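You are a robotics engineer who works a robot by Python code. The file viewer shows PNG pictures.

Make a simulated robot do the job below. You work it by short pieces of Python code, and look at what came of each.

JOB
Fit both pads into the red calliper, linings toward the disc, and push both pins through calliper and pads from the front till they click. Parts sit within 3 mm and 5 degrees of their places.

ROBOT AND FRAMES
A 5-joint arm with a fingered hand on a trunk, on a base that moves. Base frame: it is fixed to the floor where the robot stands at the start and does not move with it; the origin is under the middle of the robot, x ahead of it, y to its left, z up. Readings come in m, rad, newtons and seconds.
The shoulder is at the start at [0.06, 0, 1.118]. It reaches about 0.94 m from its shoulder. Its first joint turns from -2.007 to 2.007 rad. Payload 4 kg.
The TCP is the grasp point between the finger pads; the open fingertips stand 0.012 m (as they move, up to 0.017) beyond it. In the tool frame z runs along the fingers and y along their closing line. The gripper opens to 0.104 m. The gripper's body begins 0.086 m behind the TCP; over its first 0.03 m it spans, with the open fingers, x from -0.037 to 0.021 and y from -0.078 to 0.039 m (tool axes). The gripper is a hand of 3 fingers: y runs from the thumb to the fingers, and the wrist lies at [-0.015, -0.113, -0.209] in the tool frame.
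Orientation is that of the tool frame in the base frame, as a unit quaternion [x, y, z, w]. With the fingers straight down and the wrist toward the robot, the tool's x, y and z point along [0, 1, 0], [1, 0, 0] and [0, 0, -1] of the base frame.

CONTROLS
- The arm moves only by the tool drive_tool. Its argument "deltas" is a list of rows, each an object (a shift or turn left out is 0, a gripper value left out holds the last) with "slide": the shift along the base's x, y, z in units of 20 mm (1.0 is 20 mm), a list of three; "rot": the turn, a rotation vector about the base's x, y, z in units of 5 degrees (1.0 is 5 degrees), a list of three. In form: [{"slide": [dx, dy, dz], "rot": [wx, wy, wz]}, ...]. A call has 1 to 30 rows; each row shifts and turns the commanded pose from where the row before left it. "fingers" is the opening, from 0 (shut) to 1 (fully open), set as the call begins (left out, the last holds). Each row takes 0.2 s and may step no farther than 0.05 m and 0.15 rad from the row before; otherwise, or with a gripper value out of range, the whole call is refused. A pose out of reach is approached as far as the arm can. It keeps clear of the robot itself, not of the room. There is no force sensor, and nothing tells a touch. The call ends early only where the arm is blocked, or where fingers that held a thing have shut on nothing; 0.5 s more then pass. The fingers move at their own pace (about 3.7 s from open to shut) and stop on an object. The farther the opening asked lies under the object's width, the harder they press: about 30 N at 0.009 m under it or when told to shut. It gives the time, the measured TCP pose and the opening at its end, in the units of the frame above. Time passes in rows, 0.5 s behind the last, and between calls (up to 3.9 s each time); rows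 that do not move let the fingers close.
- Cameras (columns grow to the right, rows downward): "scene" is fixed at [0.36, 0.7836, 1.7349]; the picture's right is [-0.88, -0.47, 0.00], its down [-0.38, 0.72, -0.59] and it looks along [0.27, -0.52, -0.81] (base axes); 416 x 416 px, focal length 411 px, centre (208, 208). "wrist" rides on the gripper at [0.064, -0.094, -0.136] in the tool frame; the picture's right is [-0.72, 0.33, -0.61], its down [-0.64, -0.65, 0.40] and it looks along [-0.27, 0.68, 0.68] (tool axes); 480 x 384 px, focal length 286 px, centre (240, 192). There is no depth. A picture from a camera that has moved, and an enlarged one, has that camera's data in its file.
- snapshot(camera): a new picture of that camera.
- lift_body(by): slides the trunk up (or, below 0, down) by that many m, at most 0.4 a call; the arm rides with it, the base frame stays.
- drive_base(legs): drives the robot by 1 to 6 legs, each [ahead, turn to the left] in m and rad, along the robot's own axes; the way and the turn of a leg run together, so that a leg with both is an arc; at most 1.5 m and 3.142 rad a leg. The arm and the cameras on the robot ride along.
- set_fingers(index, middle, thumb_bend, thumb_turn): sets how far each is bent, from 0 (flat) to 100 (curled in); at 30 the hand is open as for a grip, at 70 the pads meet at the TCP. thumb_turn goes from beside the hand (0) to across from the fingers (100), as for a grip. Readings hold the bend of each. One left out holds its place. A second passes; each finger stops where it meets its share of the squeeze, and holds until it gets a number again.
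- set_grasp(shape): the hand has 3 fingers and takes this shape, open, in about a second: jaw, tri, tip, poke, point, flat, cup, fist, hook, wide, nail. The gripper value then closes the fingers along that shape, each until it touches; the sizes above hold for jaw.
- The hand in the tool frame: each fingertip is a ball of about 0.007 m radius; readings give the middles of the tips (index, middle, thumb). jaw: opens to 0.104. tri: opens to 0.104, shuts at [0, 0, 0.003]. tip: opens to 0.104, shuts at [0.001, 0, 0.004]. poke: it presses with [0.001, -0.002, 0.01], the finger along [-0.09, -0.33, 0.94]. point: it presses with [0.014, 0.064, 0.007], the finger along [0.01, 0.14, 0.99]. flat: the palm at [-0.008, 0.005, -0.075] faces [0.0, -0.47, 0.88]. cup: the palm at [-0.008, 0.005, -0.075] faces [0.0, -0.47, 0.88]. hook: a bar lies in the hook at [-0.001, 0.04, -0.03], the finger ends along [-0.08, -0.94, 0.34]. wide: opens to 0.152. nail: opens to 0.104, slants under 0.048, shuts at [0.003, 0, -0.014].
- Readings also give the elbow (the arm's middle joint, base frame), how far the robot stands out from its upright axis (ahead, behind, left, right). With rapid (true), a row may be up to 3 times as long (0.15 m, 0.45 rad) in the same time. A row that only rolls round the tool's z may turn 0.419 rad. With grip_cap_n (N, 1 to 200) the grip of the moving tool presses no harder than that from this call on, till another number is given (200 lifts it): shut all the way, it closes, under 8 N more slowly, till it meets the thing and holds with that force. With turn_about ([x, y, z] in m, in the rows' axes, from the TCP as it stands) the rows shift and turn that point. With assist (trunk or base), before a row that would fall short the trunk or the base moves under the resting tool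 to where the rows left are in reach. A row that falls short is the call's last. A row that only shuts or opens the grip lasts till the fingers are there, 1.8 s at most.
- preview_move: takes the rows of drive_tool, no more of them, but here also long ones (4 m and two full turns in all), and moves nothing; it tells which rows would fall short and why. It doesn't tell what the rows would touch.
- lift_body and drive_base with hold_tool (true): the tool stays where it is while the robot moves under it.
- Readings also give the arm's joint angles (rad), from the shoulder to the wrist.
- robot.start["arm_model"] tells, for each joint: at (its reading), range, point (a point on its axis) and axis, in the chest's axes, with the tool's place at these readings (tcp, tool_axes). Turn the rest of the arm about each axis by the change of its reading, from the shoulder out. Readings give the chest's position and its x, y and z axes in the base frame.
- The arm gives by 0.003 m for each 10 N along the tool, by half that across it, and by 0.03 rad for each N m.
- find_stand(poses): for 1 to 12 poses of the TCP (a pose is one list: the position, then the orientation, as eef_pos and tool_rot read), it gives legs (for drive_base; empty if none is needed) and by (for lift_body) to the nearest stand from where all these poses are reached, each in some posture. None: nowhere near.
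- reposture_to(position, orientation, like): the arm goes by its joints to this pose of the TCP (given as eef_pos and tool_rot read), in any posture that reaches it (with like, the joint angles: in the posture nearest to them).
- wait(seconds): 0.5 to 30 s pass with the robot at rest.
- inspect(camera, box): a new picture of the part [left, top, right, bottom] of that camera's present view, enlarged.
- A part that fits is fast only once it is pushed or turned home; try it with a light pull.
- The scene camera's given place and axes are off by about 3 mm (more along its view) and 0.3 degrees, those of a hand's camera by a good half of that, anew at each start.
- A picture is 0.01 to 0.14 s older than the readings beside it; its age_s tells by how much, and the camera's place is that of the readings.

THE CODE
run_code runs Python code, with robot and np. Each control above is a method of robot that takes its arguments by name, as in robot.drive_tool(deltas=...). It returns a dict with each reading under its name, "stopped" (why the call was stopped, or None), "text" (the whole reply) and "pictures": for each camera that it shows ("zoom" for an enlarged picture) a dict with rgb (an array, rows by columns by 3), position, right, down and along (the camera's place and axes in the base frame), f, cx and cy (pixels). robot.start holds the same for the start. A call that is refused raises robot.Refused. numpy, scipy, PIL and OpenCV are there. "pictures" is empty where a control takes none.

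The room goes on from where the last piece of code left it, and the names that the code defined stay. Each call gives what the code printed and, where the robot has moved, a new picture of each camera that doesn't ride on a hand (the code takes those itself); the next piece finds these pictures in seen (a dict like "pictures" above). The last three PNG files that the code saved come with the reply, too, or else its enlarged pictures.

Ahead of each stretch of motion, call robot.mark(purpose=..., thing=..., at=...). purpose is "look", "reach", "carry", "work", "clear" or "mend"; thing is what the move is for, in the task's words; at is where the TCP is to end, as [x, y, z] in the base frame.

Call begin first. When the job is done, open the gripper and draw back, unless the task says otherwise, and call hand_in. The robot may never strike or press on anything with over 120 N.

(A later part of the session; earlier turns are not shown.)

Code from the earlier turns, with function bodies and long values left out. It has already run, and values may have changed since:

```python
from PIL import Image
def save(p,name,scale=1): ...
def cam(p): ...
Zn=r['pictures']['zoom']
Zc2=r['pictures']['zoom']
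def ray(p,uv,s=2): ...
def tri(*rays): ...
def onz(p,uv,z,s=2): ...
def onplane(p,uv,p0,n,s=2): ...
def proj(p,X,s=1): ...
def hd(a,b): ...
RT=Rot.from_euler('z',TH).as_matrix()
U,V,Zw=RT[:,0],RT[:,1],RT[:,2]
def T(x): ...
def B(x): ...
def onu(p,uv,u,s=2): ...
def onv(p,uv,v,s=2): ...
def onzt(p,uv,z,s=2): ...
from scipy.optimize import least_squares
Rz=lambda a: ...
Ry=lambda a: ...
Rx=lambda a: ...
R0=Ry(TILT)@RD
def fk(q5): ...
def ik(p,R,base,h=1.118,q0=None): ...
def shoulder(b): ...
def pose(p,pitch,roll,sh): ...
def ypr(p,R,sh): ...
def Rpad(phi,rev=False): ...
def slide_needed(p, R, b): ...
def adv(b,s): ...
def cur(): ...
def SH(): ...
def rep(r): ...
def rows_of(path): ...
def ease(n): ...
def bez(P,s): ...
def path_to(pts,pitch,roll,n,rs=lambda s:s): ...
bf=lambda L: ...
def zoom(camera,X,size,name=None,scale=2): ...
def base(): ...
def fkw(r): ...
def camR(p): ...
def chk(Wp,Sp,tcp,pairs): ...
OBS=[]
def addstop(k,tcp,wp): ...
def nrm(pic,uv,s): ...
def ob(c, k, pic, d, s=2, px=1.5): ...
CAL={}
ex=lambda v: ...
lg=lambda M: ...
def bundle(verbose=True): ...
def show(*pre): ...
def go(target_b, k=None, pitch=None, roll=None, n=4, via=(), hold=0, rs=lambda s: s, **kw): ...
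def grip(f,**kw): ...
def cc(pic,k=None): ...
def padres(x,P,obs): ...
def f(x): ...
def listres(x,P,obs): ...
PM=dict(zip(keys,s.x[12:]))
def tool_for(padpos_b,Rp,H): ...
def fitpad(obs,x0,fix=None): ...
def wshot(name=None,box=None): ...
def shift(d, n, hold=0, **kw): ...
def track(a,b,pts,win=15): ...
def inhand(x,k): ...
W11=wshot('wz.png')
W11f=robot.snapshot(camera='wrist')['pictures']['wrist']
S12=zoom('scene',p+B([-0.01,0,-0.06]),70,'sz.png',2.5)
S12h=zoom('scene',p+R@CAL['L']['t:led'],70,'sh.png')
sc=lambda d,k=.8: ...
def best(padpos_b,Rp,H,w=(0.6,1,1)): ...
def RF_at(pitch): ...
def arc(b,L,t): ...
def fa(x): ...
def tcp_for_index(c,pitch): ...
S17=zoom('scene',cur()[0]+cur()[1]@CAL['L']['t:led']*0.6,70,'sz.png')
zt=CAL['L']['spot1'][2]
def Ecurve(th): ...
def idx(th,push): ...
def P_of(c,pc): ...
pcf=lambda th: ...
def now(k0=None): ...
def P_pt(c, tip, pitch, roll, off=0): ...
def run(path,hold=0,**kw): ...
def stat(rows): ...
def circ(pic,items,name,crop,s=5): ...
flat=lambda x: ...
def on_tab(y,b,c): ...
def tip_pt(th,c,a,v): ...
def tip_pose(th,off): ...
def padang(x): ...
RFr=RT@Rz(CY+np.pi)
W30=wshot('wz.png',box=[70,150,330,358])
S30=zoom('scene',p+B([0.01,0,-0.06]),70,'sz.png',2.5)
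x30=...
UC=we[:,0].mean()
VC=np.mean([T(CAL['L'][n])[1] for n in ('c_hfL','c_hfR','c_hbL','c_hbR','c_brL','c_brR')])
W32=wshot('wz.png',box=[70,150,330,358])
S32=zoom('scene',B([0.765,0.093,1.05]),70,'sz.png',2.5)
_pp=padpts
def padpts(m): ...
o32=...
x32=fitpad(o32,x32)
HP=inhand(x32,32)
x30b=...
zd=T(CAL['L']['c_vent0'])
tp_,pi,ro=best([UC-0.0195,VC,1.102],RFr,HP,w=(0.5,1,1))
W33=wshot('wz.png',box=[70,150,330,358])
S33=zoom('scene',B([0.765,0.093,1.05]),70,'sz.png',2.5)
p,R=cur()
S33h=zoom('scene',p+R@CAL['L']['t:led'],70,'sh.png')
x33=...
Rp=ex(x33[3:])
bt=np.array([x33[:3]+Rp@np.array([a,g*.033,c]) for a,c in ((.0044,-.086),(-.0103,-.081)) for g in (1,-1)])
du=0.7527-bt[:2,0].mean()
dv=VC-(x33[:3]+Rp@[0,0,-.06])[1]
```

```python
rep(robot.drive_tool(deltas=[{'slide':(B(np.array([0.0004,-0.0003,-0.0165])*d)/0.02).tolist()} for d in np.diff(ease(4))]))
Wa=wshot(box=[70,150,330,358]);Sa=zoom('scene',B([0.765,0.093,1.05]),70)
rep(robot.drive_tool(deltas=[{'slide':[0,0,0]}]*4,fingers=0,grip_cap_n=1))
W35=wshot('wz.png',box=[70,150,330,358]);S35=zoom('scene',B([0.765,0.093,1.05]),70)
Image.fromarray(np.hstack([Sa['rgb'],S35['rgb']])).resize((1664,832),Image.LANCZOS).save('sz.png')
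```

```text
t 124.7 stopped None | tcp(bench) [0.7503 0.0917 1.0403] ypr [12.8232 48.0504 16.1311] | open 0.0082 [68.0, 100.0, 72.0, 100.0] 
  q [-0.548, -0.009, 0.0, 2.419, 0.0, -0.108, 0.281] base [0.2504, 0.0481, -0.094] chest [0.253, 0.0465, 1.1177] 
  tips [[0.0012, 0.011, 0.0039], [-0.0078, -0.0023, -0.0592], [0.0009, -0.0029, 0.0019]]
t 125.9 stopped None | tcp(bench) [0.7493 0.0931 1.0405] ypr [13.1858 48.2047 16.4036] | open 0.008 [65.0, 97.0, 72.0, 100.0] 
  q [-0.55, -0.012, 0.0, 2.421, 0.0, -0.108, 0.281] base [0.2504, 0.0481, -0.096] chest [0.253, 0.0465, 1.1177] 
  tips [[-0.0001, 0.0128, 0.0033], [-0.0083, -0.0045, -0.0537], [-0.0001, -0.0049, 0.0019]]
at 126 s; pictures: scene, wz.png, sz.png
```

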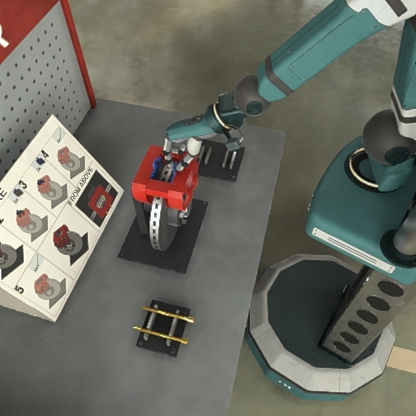

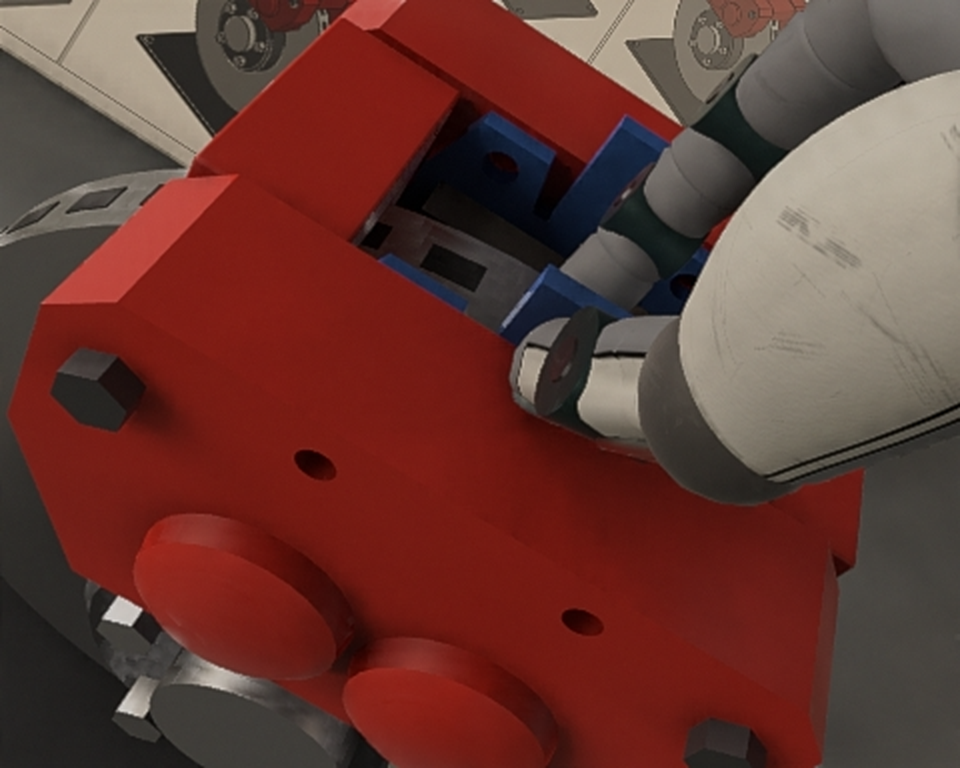

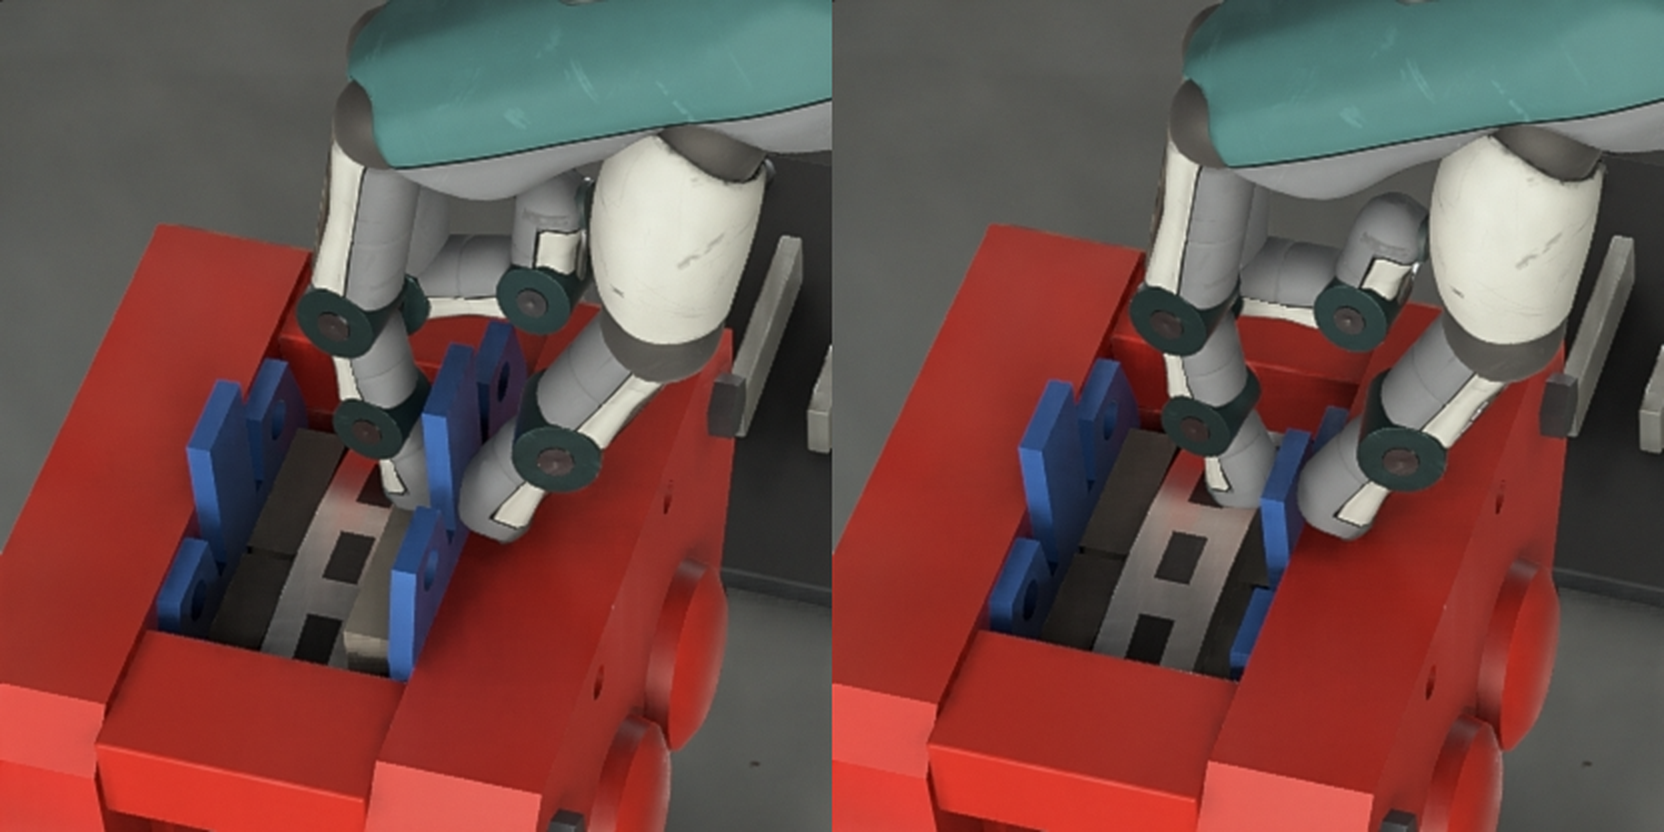

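```python
p,R=cur();S35h=zoom('scene',p+R@CAL['L']['t:led'],70)
def led(pic):
    p,R=pic['tcp'];c=proj(cc(pic),p+R@CAL['L']['t:led']);g=np.asarray(pic['rgb']).astype(float).min(2)
    x0,y0=int(c[0])-9,int(c[1])-9;w=g[y0:y0+19,x0:x0+19];m=np.clip(w-(np.median(w)+w.max())/2,0,None);yy,xx=np.mgrid[:19,:19]
    q=np.array([(m*xx).sum()/m.sum()+x0+.5,(m*yy).sum()/m.sum()+y0+.5]);print('led',q*2,'off',q-c,'n',(m>0).sum());return tuple(q*2)
addstop(35,W35['tcp'],W35);ob('s',35,S35h,{'t:led':led(S35h)},px=1)
ob('w',35,W35,{'c_hfL':(315,465),'c_hfR':(582.5,622),'c_fbL':(239,174),'c_ffL':(119,303),'c_brL':(460,96)},px=1.5)
bundle();show('c_h')
x35=fitpad([(cc(W35,35),dict(tabRf=(549,264),tabRb=(543,283),eoRf=(388,254),eiRf=(469,301))),
 (cc(S35),dict(tabRf=(1262-832,497),tabRb=(1284-832,501),tabLf=(1288-832,430),tabLb=(1310-832,434),eoLf=(1328-832,406),eoRf=(1231-832,652)))],np.r_[.757,.094,1.044,0,0,np.pi-.005],fix=lambda x:[((x[:3]+ex(x[3:])@[.0044,0,-.086])[0]-.753)*1500])
padang(x35);print('holes',[x35[:3]+ex(x35[3:])@padpts(PM)[n] for n in ('hoRb','hoLb')])
print('pins',[onzt(cc(Zn),uv,0.788) for uv in [(143,171),(772,326),(52,412),(701,580)]])
pr=[onzt(cc(Zn),uv,zt+.008) for uv in [(729,188),(562,757),(78,627),(277,76)]];print(np.mean(pr,0))
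print('tip of right pin',T(tri(ray(cc(Zn),(143,171)),ray(cc(W11f,W11['tcp']),(139,42)))[0]))
print('rails',[onzt(cc(Zn),uv,zt+.008) for uv in [(454,625),(483,631),(190,553),(218,560)]])
Hh=wshot('hole.png',box=[130,255,210,319])
```

```text
led [400.2188 432.803 ] off [-2.6778 -1.1096] n 26
cost 106.37658791242123 scene [ 0.0005 -0.004  -0.0019] [ 0.0137 -0.078  -0.21  ] mount [-0.0039 -0.001   0.0019] [ 0.1426  0.0488 -0.0279]
c_hbL [0.8057 0.1174 1.0182]
c_hbR [0.8053 0.0697 1.0183]
c_hfL [0.7211 0.1183 1.0186]
c_hfR [0.7207 0.0704 1.0186]
pad [0.7573 0.0947 1.0446] [ -0.458   -0.4111 180.3732] rms 0.91
yaw of a -179.62645969238852 a up -0.29182703603129023 b up -0.2602262426071586
holes [array([0.7528, 0.1188, 1.0191]), array([0.7532, 0.0707, 1.0188])]
pins [array([0.7847, 0.3383, 0.788 ]), array([0.6521, 0.3382, 0.788 ]), array([0.7851, 0.39  , 0.788 ]), array([0.652 , 0.3903, 0.788 ])]
[0.7207 0.364  0.7678]
tip of right pin [0.7851 0.3379 0.788 ]
rails [array([0.6992, 0.4047, 0.7678]), array([0.6933, 0.4044, 0.7678]), array([0.7541, 0.404 , 0.7678]), array([0.7483, 0.4039, 0.7678])]
at 126 s; pictures: hole.png
```

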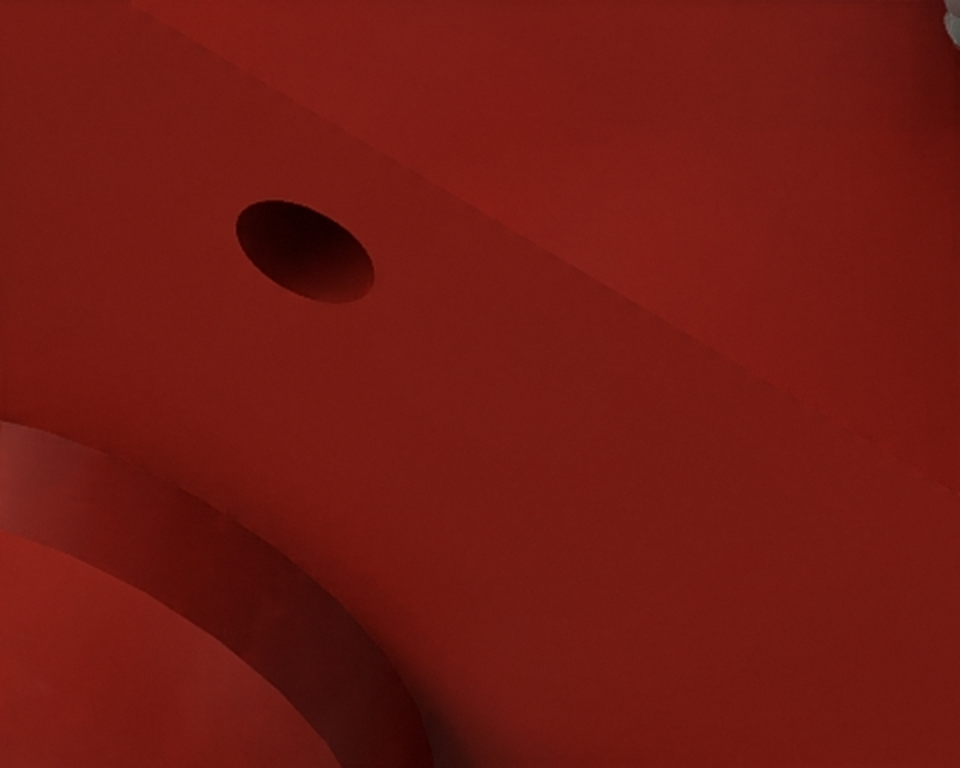

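```python
c=cc(Hh,35);hf=CAL['L']['c_hfL']
a,b_=[onplane(c,uv,hf,U) for uv in [(238,218),(373,287)]];print('hole dia',np.linalg.norm(a-b_))
print('boss top',[T(onplane(cc(W35,35),uv,hf,U)) for uv in [(205,514),(262,531),(320,578)]])
print('pin dia',np.linalg.norm(onz(cc(Zn),(400,222),.788)-onz(cc(Zn),(392,253),.788)),'head',np.linalg.norm(onz(cc(Zn),(740,288),.788)-onz(cc(Zn),(726,349),.788)),onzt(cc(Zn),(702,313),.788))
robot.mark(purpose='clear',thing='front pad',at=B([0.752,0.093,1.08]).tolist())
rep(robot.drive_tool(deltas=[{'slide':(B(d)/0.02).tolist()} for d in ([0,0,0],[.001,0,0],[.0015,0,.001])],fingers=0.17,grip_cap_n=15))
Rpin=RT@Rz(-np.pi/2)@R0;PT=np.array([0.0005,0,0.0025]);zt_=T(Rpin[:,2])
g3=B([0.679,0.338,0.788])-Rpin@PT;pre=g3-Rpin[:,2]*0.02
robot.mark(purpose='reach',thing='first pin',at=g3.tolist())
_,pi,ro=ypr(pre,Rpin,SH());print(np.degrees([pi,ro]),ik(pre,Rpin,base()))
path=path_to([B([0.752,0.093,1.13]),B([0.72,0.18,1.14]),B([0.679,0.30,1.0]),pre-Rpin[:,2]*0.06,pre],0,ro,22,rs=lambda s:np.clip((s-.08)/.8,0,1))
for a,b_ in path[::2]:print(T(a),T(a+b_@np.array([0,.035,-.04])))
run(path,fingers=0.135)
p,R=cur()
W36=wshot('wz.png',box=[20,80,320,320]);S36=zoom('scene',B([0.715,0.338,0.80]),80,'sz.png',2.5);S36h=zoom('scene',p+R@CAL['L']['t:led'],70,'sh.png')
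```

```text
hole dia 0.006979499342789927
boss top [array([0.7211, 0.1288, 0.9895]), array([0.7211, 0.1194, 0.9938]), array([0.7211, 0.1069, 0.9897])]
pin dia 0.006619115830664003 head 0.012799235387783305 [0.6664 0.339  0.788 ]
t 127.6 stopped None | tcp(bench) [0.7539 0.0923 1.0407] ypr [12.8802 48.2057 16.2   ] | open 0.0132 [63.0, 97.0, 67.0, 100.0] 
  q [-0.548, -0.005, 0.0, 2.41, 0.0, -0.103, 0.279] base [0.2504, 0.0481, -0.096] chest [0.2528, 0.0462, 1.1177] 
  tips [[0.0007, 0.0146, 0.0041], [-0.0083, -0.0045, -0.0537], [0.0006, -0.0102, 0.0034]]
[ -0.0013 132.6015] (array([-1.0701,  0.7891,  1.8332,  0.5196,  2.3145]), np.float64(7.998498634359821e-06))
[0.7539 0.0923 1.0407] [0.7816 0.0838 1.0852]
[0.7535 0.0928 1.0501] [0.7813 0.0843 1.0946]
[0.7509 0.0989 1.0734] [0.7792 0.0898 1.1175]
[0.7421 0.1219 1.0941] [0.7745 0.1014 1.1309]
[0.7282 0.1596 1.0898] [0.7621 0.129  1.1171]
[0.7129 0.202  1.0596] [0.7448 0.1637 1.0778]
[0.6987 0.2418 1.0092] [0.7252 0.1972 1.0206]
[0.6877 0.2736 0.9471] [0.7056 0.2242 0.9552]
[0.6811 0.296  0.8835] [0.6877 0.244  0.8921]
[0.6788 0.3112 0.8339] [0.6777 0.2591 0.8448]
[0.6785 0.3207 0.8117] [0.6782 0.2687 0.8226]
[0.6785 0.3245 0.806 ] [0.6785 0.2724 0.8168]
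rows 22 max step 0.0355 max rot 0.150
t 132.4 stopped None | tcp(bench) [0.679  0.3242 0.8059] ypr [ 42.5599   0.4768 132.5815] | open 0.014 [64.0, 93.0, 65.0, 100.0] 
  q [-1.066, 0.787, 0.0, 1.845, 0.0, 0.499, 2.313] base [0.2504, 0.0481, -0.096] chest [0.2531, 0.0466, 1.1176] 
  tips [[0.0012, 0.014, 0.0037], [-0.0085, -0.004, -0.0464], [0.0002, -0.0135, 0.0031]]
at 132 s; pictures: scene, wz.png, sz.png, sh.png
```

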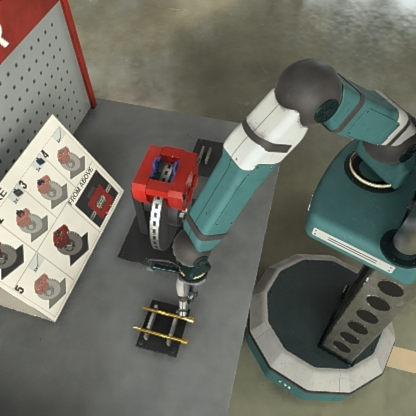

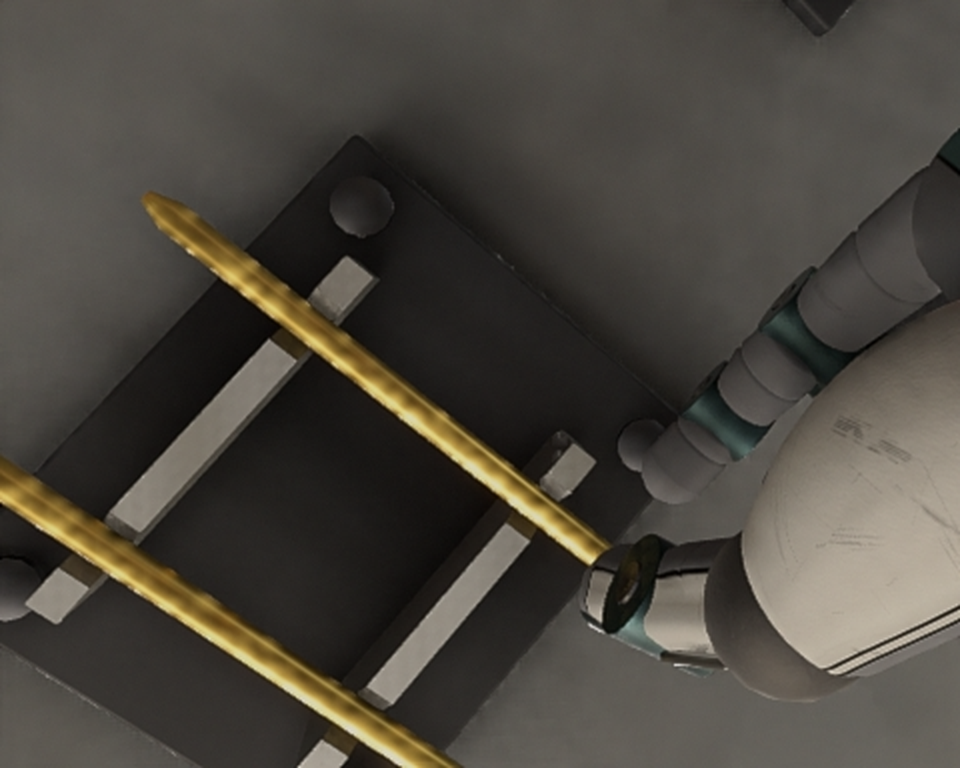

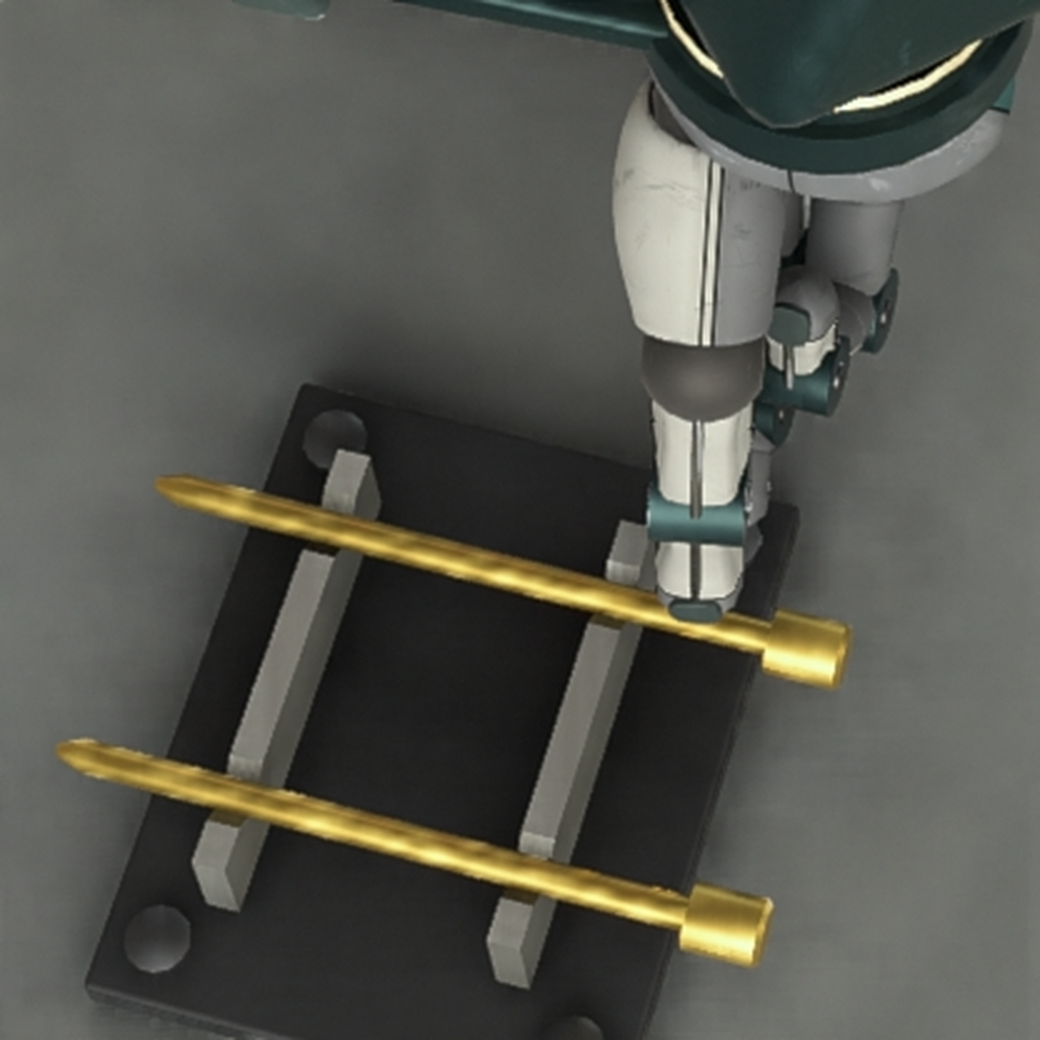

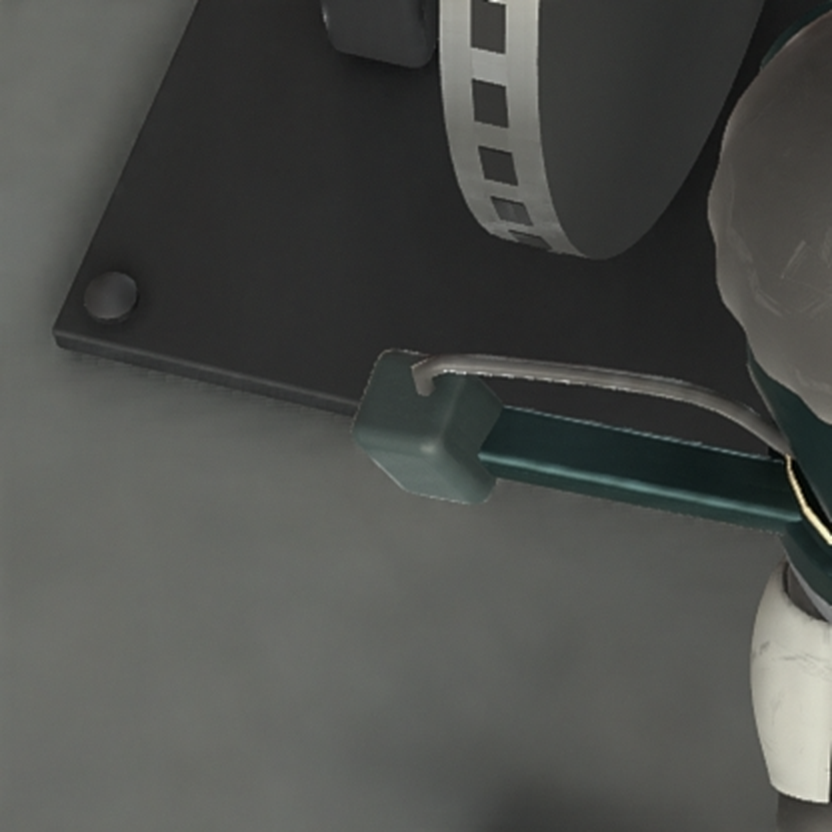

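```python
addstop(36,W36['tcp'],W36)
ob('w',36,W36,{'p_tipR':(144,194),'p_r1':(346,256),'p_r2':(375,279),'p_r3':(272,339),'p_r4':(529,543),'p_r5':(596,462),'p_r6':(56,622),'p_bolt':(361,205)},px=1.5)
ob('s',0,S36,{'p_tipR':(156,485),'p_r1':(338,450),'p_r2':(370,456),'p_r3':(303,552),'p_r4':(620,629),'p_r6':(224,869),'p_bolt':(335,438)},s=2.5,px=2)
OBS[:]=[o for o in OBS if o[2]!='p_r5']
bundle();show('p_')
def toolray(k,pic,uv):
    p,R=CAL['P'][k];o,d=ray(cc(pic),uv);return R.T@(o-p),R.T@d
HOUS,e=tri(toolray(36,S36h,(428,425)),toolray(12,S12h,(488,372)),toolray(17,S17,(352,275)));print('housing',HOUS,e)
from scipy.ndimage import map_coordinates
def goldness(pic):
    a=np.asarray(pic['rgb']).astype(float);return (a[...,1]-a[...,2])/(a[...,1]+a[...,2]+25)
def pinplane(c,A,Bp,n=30,half=0.008):
    g=goldness(c);a,b=proj(c,A),proj(c,Bp);t=(b-a)/np.linalg.norm(b-a);nn=np.array([-t[1],t[0]]);pts=[];ws=[]
    for s in np.linspace(0,1,n):
        X=A+(Bp-A)*s;m=proj(c,X);k=c['f']/((X-c['position'])@c['along']);r=np.linspace(-half*k,half*k,161)
        q=m+r[:,None]*nn;v=map_coordinates(g,[q[:,1]-.5,q[:,0]-.5],order=1,mode='nearest')
        hi=np.percentile(v,85);i=np.where(v>(hi+np.percentile(v,20))/2)[0]
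        if hi<0.25 or len(i)<10 or i[0]==0 or i[-1]==160:continue
        pts.append(m+nn*(r[i[0]]+r[i[-1]])/2);ws.append((r[i[-1]]-r[i[0]])/k)
    pts,ws=np.array(pts),np.array(ws);ok=abs(ws-np.median(ws))<.0008;pts=pts[ok]
    D=np.array([ray(c,q,1)[1] for q in pts]);nv=np.linalg.svd(D)[2][-1];print('  pts',len(pts),'width %.4f'%np.median(ws),'rms px %.2f'%(np.std(D@nv)*c['f']))
    return nv,nv@c['position']
def fitpin(cw,cs,Aw,Bw,As=None,Bs=None,half=0.008):
    n1,d1=pinplane(cw,B(Aw),B(Bw),half=half);n2,d2=pinplane(cs,B(Aw if As is None else As),B(Bw if Bs is None else Bs),half=half)
    d=np.cross(n1,n2);d/=np.linalg.norm(d);d*=np.sign(d@U)
    x=np.linalg.solve(np.array([n1,n2,U]),[d1,d2,(Aw[0]+Bw[0])/2]);dt=T(d)
    print('pin at',T(x),'yaw %.2f pitch up %.2f'%(np.degrees(np.arctan2(dt[1],dt[0])),np.degrees(np.arcsin(dt[2]))));return x,d
x,d=fitpin(cc(W36,36),cc(S36),[.70,.338,.788],[.775,.338,.788])
p,R=CAL['P'][36];G=x+d*(0.679-x@U)/(d@U);print(T(p),'grip point',T(G),'in tool',R.T@(G-p),R.T@d)
x2,d2_=fitpin(cc(W36,36),cc(S36),[.69,.39,.788],[.765,.39,.788]);print('head underside',onzt(cc(S36),(768,641),.788,2.5))
```

```text
cost 109.22167499540704 scene [ 0.0005 -0.0042 -0.0021] [ 0.0102 -0.0741 -0.2064] mount [-0.0039 -0.001   0.0019] [ 0.142   0.0334 -0.03  ]
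p_bolt [0.7597 0.3144 0.7701]
p_r1 [0.7537 0.3236 0.7894]
p_r2 [0.7472 0.3236 0.7902]
p_r3 [0.7537 0.3436 0.7882]
p_r4 [0.6927 0.3443 0.7909]
p_r6 [0.7483 0.4035 0.7898]
p_tipR [0.7854 0.3375 0.7865]
housing [ 0.0685 -0.1052 -0.1469] [0.0001 0.0003 0.0002]
  pts 24 width 0.0071 rms px 0.23
  pts 25 width 0.0070 rms px 0.22
pin at [0.7375 0.338  0.7874] yaw -0.42 pitch up -0.30
[0.6791 0.324  0.8053] grip point [0.679  0.3384 0.7877] in tool [-0.0002 -0.0008  0.0227] [0.9999 0.0123 0.0051]
  pts 27 width 0.0072 rms px 0.25
  pts 29 width 0.0071 rms px 0.48
pin at [0.7275 0.3901 0.7877] yaw -0.53 pitch up -0.08
head underside [0.6663 0.3388 0.788 ]
at 132 s; pictures: none, as the robot has not moved
```

```python
def line(dvec,n,rot=None,hold=0,**kw):
    w=np.diff(ease(n)) if n>3 else np.ones(n)/n
    rows=[{'slide':(np.array(dvec)*k/0.02).tolist(),'rot':(np.degrees(rot if rot is not None else np.zeros(3))*k/5).tolist()} for k in w]+[{'slide':[0,0,0]}]*hold
    return rep(robot.drive_tool(deltas=rows,**kw))
PT=np.array([0.0005,-0.0006,0.0033])
line(G-(p+R@PT),4)
Wa=wshot(box=[20,80,320,320])
grip(0,grip_cap_n=12)
W37=wshot('wz.png',box=[20,80,320,320]);S37=zoom('scene',B([0.715,0.338,0.80]),80,'sz.png',2.5)
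```

```text
t 133.6 stopped None | tcp(bench) [0.6786 0.3359 0.7903] ypr [ 43.5803   0.5595 133.6065] | open 0.014 [64.0, 93.0, 65.0, 100.0] 
  q [-1.086, 0.836, 0.0, 1.805, 0.0, 0.492, 2.33] base [0.2504, 0.0481, -0.096] chest [0.2531, 0.0467, 1.1176] 
  tips [[0.0012, 0.014, 0.0037], [-0.0085, -0.004, -0.0464], [0.0002, -0.0135, 0.0031]]
t 135.1 stopped None | tcp(bench) [0.6786 0.3357 0.7903] ypr [ 43.5638   0.5595 133.59  ] | open 0.0035 [70.0, 97.0, 69.0, 100.0] 
  q [-1.086, 0.834, 0.0, 1.805, 0.0, 0.49, 2.33] base [0.2504, 0.0481, -0.096] chest [0.2531, 0.0466, 1.1176] 
  tips [[0.0028, 0.0072, 0.0039], [-0.0085, -0.0037, -0.053], [0.0007, -0.0079, 0.0026]]
at 135 s; pictures: scene, wz.png, sz.png
```

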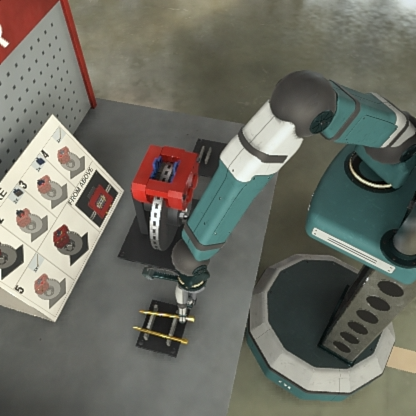

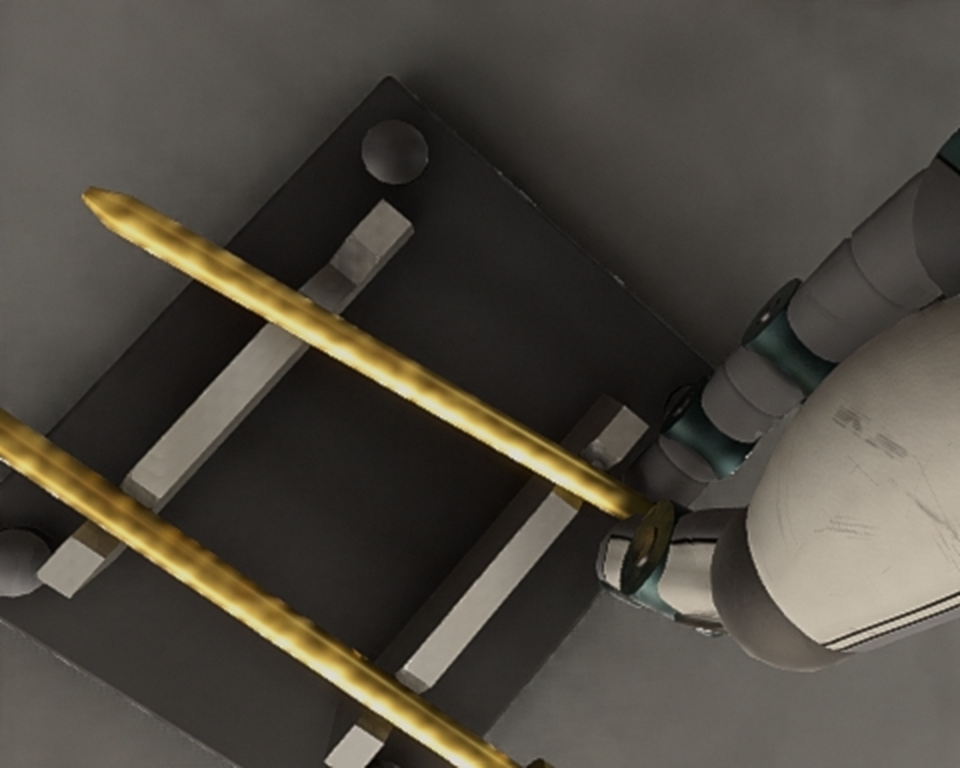

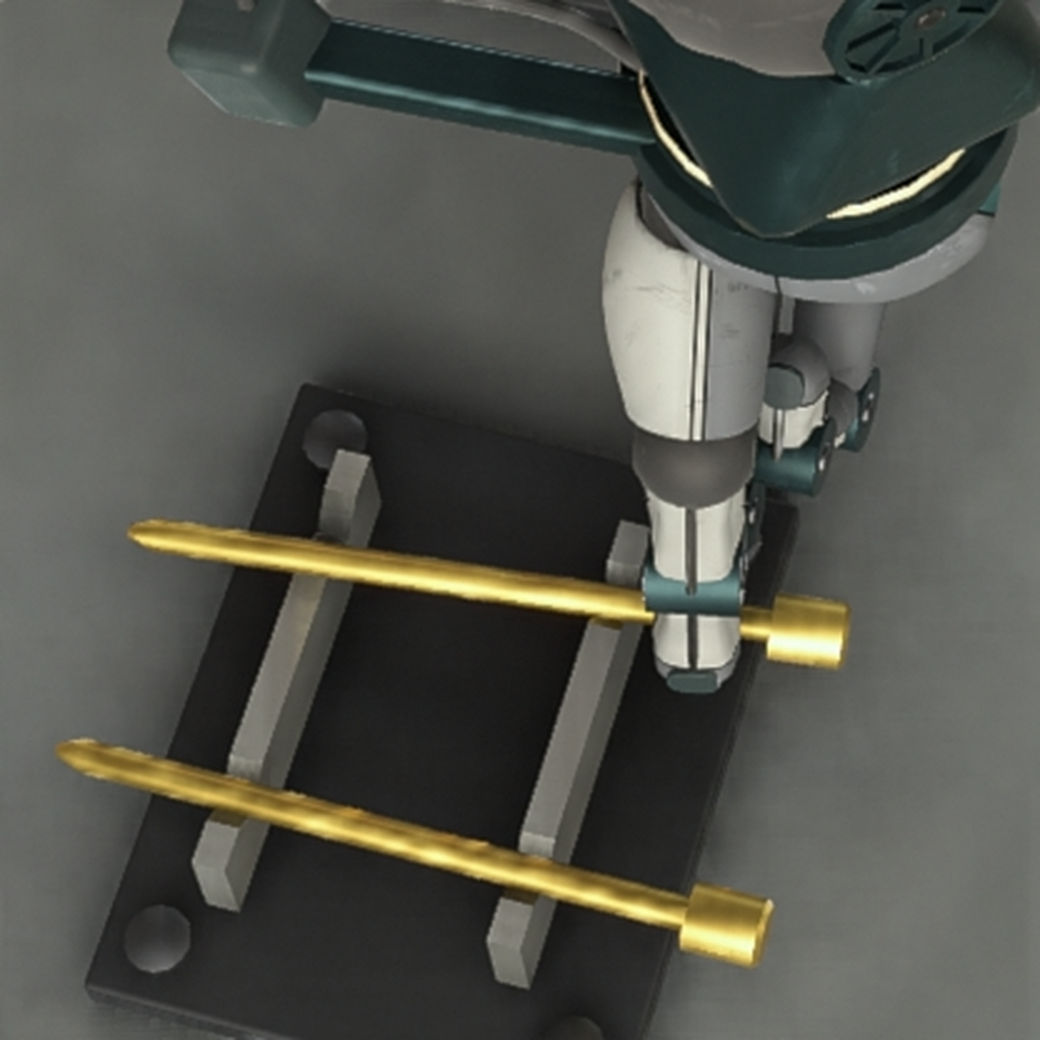

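```python
robot.mark(purpose='carry',thing='first pin',at=B([0.607,0.118,1.02]).tolist())
line([0,0,0.012],3);Wa=wshot(box=[20,80,320,320])
rep(robot.wait(seconds=2))
W38=wshot('wz.png',box=[20,80,320,320]);S38=zoom('scene',B([0.715,0.338,0.80]),80,'sz.png',2.5)
tp=now()
for Wx in (Wa,W38):x,d=fitpin(cc(Wx,tp),cc(S38),[.70,.3405,.802],[.772,.349,.809],half=0.011)
print(tp[1].T@d)
```

```text
t 136.1 stopped None | tcp(bench) [0.6783 0.335  0.8019] ypr [ 43.5282   0.5595 133.5543] | open 0.0034 [70.0, 100.0, 69.0, 100.0] 
  q [-1.086, 0.806, 0.0, 1.817, 0.0, 0.508, 2.33] base [0.2504, 0.0481, -0.096] chest [0.253, 0.0466, 1.1176] 
  tips [[0.0028, 0.0072, 0.0039], [-0.0093, -0.0027, -0.0577], [0.0007, -0.0079, 0.0026]]
t 138.1 stopped None | tcp(bench) [0.6785 0.3351 0.8016] ypr [ 43.5247   0.5595 133.5508] | open 0.0035 [70.0, 100.0, 69.0, 100.0] 
  q [-1.086, 0.806, 0.0, 1.817, 0.0, 0.508, 2.33] base [0.2504, 0.0481, -0.096] chest [0.2531, 0.0466, 1.1176] 
  tips [[0.0028, 0.0072, 0.0039], [-0.0086, -0.0022, -0.0593], [0.0009, -0.0083, 0.0026]]
  pts 23 width 0.0067 rms px 0.16
  pts 26 width 0.0069 rms px 0.20
pin at [0.736  0.3449 0.8077] yaw 8.38 pitch up 9.15
  pts 24 width 0.0067 rms px 0.20
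  pts 26 width 0.0069 rms px 0.20
pin at [0.736  0.342  0.7999] yaw 5.44 pitch up 1.39
[ 0.9953 -0.0863  0.044 ]
at 138 s; pictures: scene, wz.png, sz.png
```

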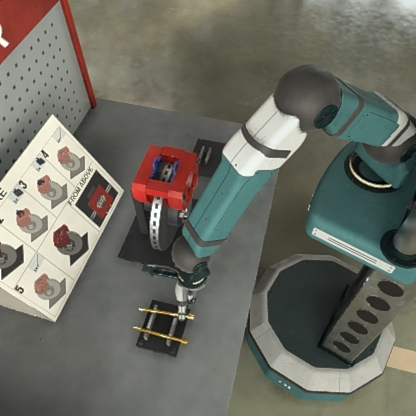

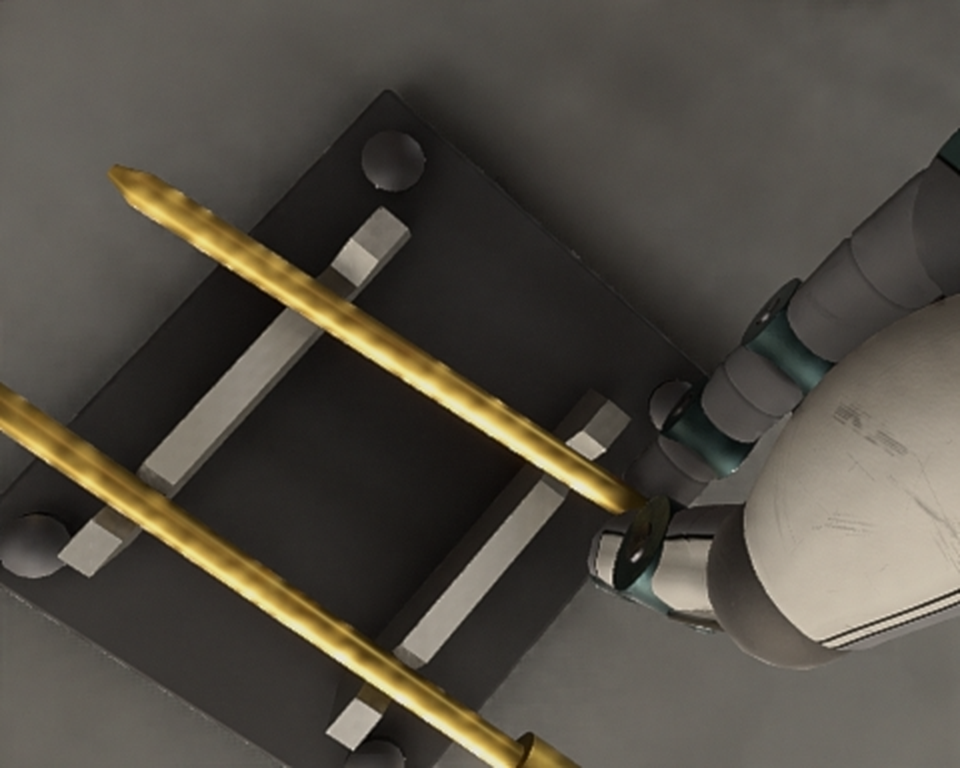

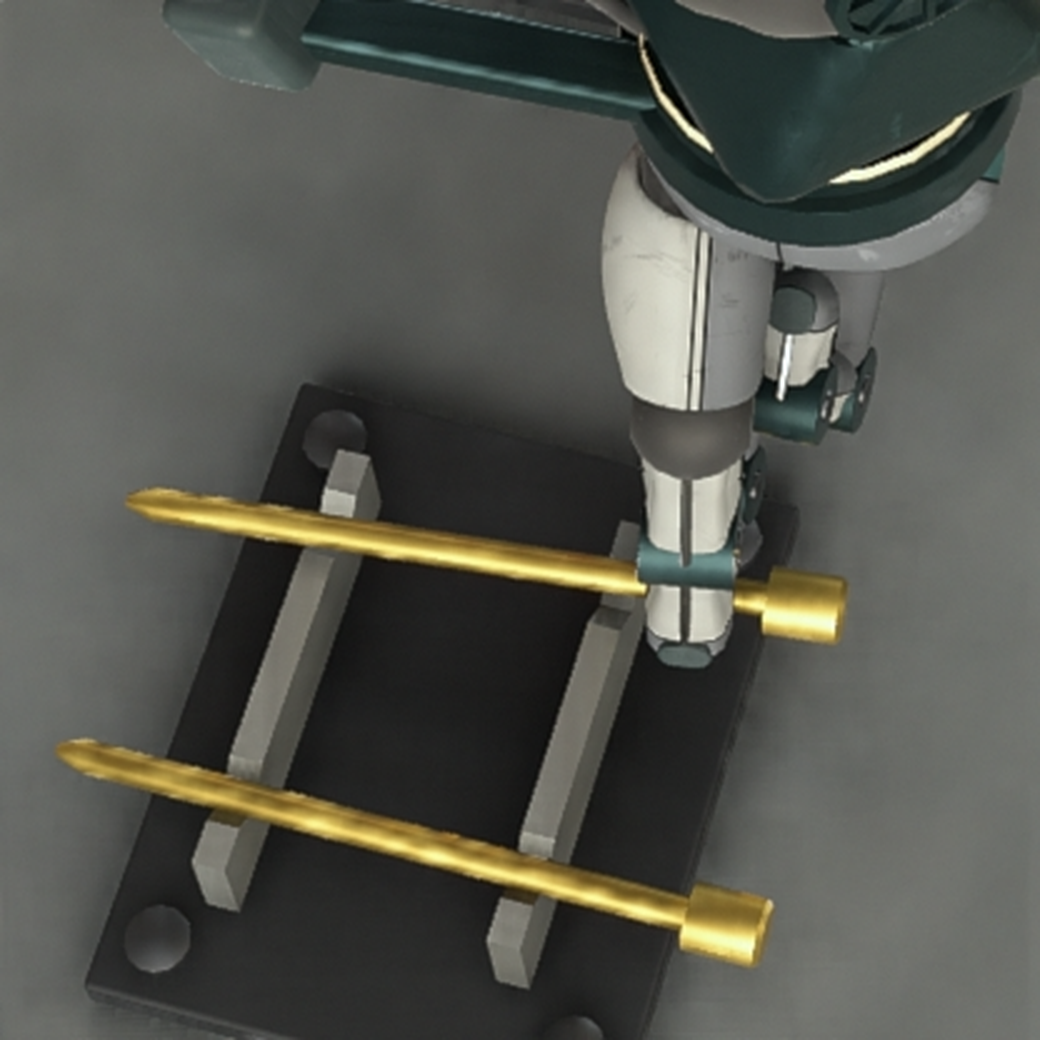

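```python
for i in range(2):
    rep(robot.wait(seconds=1.5))
    W38=wshot('wz.png',box=[20,80,320,320]);S38=zoom('scene',B([0.715,0.338,0.80]),80)
    x,d=fitpin(cc(W38,tp),cc(S38),[.70,.339,.799],[.772,.345,.80],half=0.011);print(tp[1].T@d,tp[1].T@(x-d*0.057-tp[0]))
```

```text
t 139.6 stopped None | tcp(bench) [0.6785 0.3351 0.8016] ypr [ 43.5247   0.5595 133.5508] | open 0.0035 [70.0, 100.0, 69.0, 100.0] 
  q [-1.086, 0.806, 0.0, 1.817, 0.0, 0.508, 2.33] base [0.2504, 0.0481, -0.096] chest [0.2531, 0.0466, 1.1176] 
  tips [[0.0028, 0.0072, 0.0039], [-0.0086, -0.0022, -0.0593], [0.0009, -0.0083, 0.0026]]
  pts 27 width 0.0069 rms px 0.29
  pts 26 width 0.0069 rms px 0.15
pin at [0.736  0.342  0.7998] yaw 5.35 pitch up 0.78
[ 0.9956 -0.0785  0.0515] [ 0.0012 -0.      0.0029]
t 141.1 stopped None | tcp(bench) [0.6785 0.3351 0.8016] ypr [ 43.5247   0.5595 133.5508] | open 0.0035 [70.0, 100.0, 69.0, 100.0] 
  q [-1.086, 0.806, 0.0, 1.817, 0.0, 0.508, 2.33] base [0.2504, 0.0481, -0.096] chest [0.2531, 0.0466, 1.1176] 
  tips [[0.0028, 0.0072, 0.0039], [-0.0086, -0.0022, -0.0593], [0.0009, -0.0083, 0.0026]]
  pts 26 width 0.0069 rms px 0.26
  pts 25 width 0.0070 rms px 0.11
pin at [0.736  0.342  0.7998] yaw 5.37 pitch up 0.79
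[ 0.9956 -0.0789  0.0515] [ 0.0013 -0.0001  0.0028]
at 141 s; pictures: scene, wz.png
```

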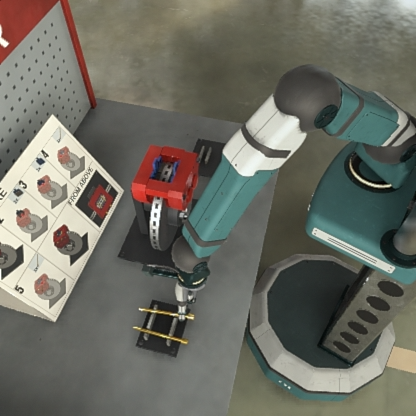

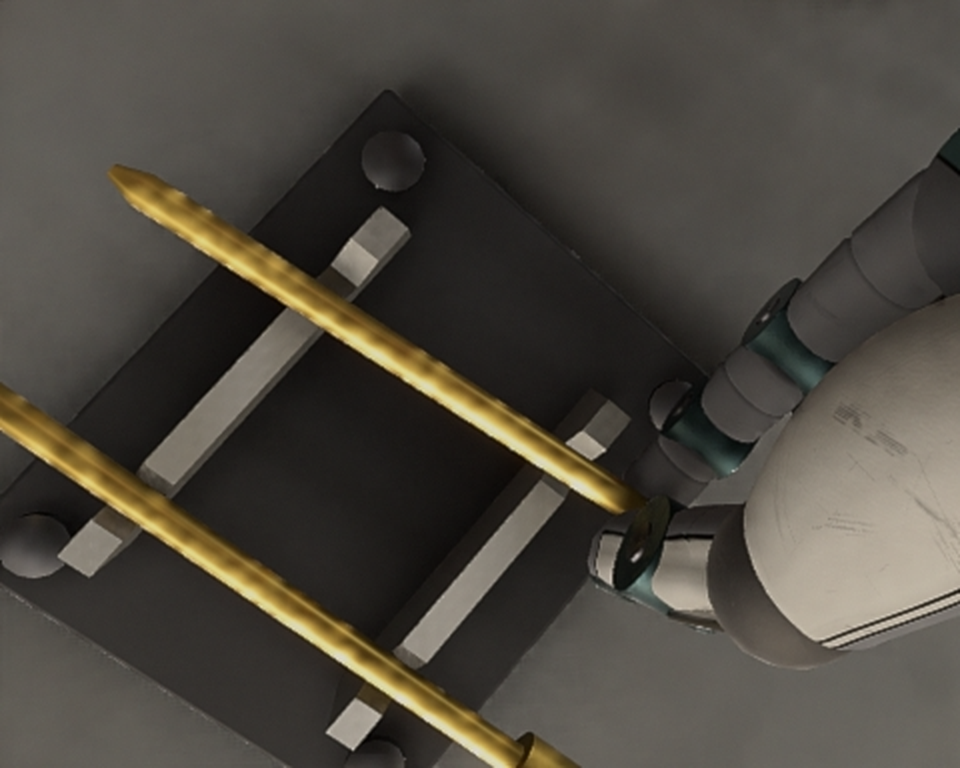

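```python
D_t=tp[1].T@d;TIP_t=tp[1].T@(x+d*(0.106-0.057)-tp[0])
AX=B([np.cos(np.radians(-.42)),np.sin(np.radians(-.42)),0])
def pin_pose(tipw,D_t,TIP_t,x0):
    sh=SH()
    def g(x):
        q,R=P_pt(T(tipw),TIP_t,x[0],x[1]);return q,R
    s=least_squares(lambda x:T(g(x)[1]@D_t-AX)[1:],x0);q,R=g(s.x);print('tcp',T(q),'pitch,roll',np.degrees(s.x));return q,R,s.x[0],s.x[1]
HL=CAL['L']['c_hfL'];q,Rq,pi,ro=pin_pose(HL-AX*0.008,D_t,TIP_t,[0,2.0]);print(ik(q,Rq,base()))
path=path_to([B([0.665,0.335,0.87]),B([0.59,0.30,1.0]),B([0.585,0.14,1.025]),q+cur()[0]-tp[0]],pi,ro,18)
for a,b_ in path[::2]:print(T(a+b_@TIP_t))
run(path)
WB=[20,60,320,300]
W39=wshot('wz.png',box=WB);S39=zoom('scene',B([0.675,0.118,1.02]),72,'sz.png',2.5)
```

```text
tcp [0.6056 0.1175 1.0209] pitch,roll [ -0.3971 118.8716]
(array([-0.7291, -0.0937,  2.375 ,  0.8675,  2.075 ]), np.float64(1.8419316594803914e-06))
[0.7853 0.3468 0.8009]
[0.783  0.3476 0.8102]
[0.7724 0.3469 0.8415]
[0.7506 0.3333 0.8925]
[0.7285 0.3026 0.9405]
[0.7119 0.2562 0.9792]
[0.704  0.2001 1.0051]
[0.7053 0.147  1.0176]
[0.7109 0.123  1.0194]
[0.7135 0.1186 1.019 ]
rows 18 max step 0.0312 max rot 0.039
t 144.9 stopped None | tcp(bench) [0.6049 0.1182 1.0215] ypr [ 23.2613   0.1529 118.9231] | open 0.0042 [70.0, 100.0, 69.0, 100.0] 
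  q [-0.73, -0.099, 0.0, 2.379, 0.0, 0.86, 2.073] base [0.2504, 0.0481, -0.096] chest [0.2532, 0.0466, 1.1176] 
  tips [[0.0035, 0.0079, 0.0044], [-0.0086, -0.0022, -0.0593], [0.0018, -0.0082, 0.0019]]
at 145 s; pictures: scene, wz.png, sz.png
```

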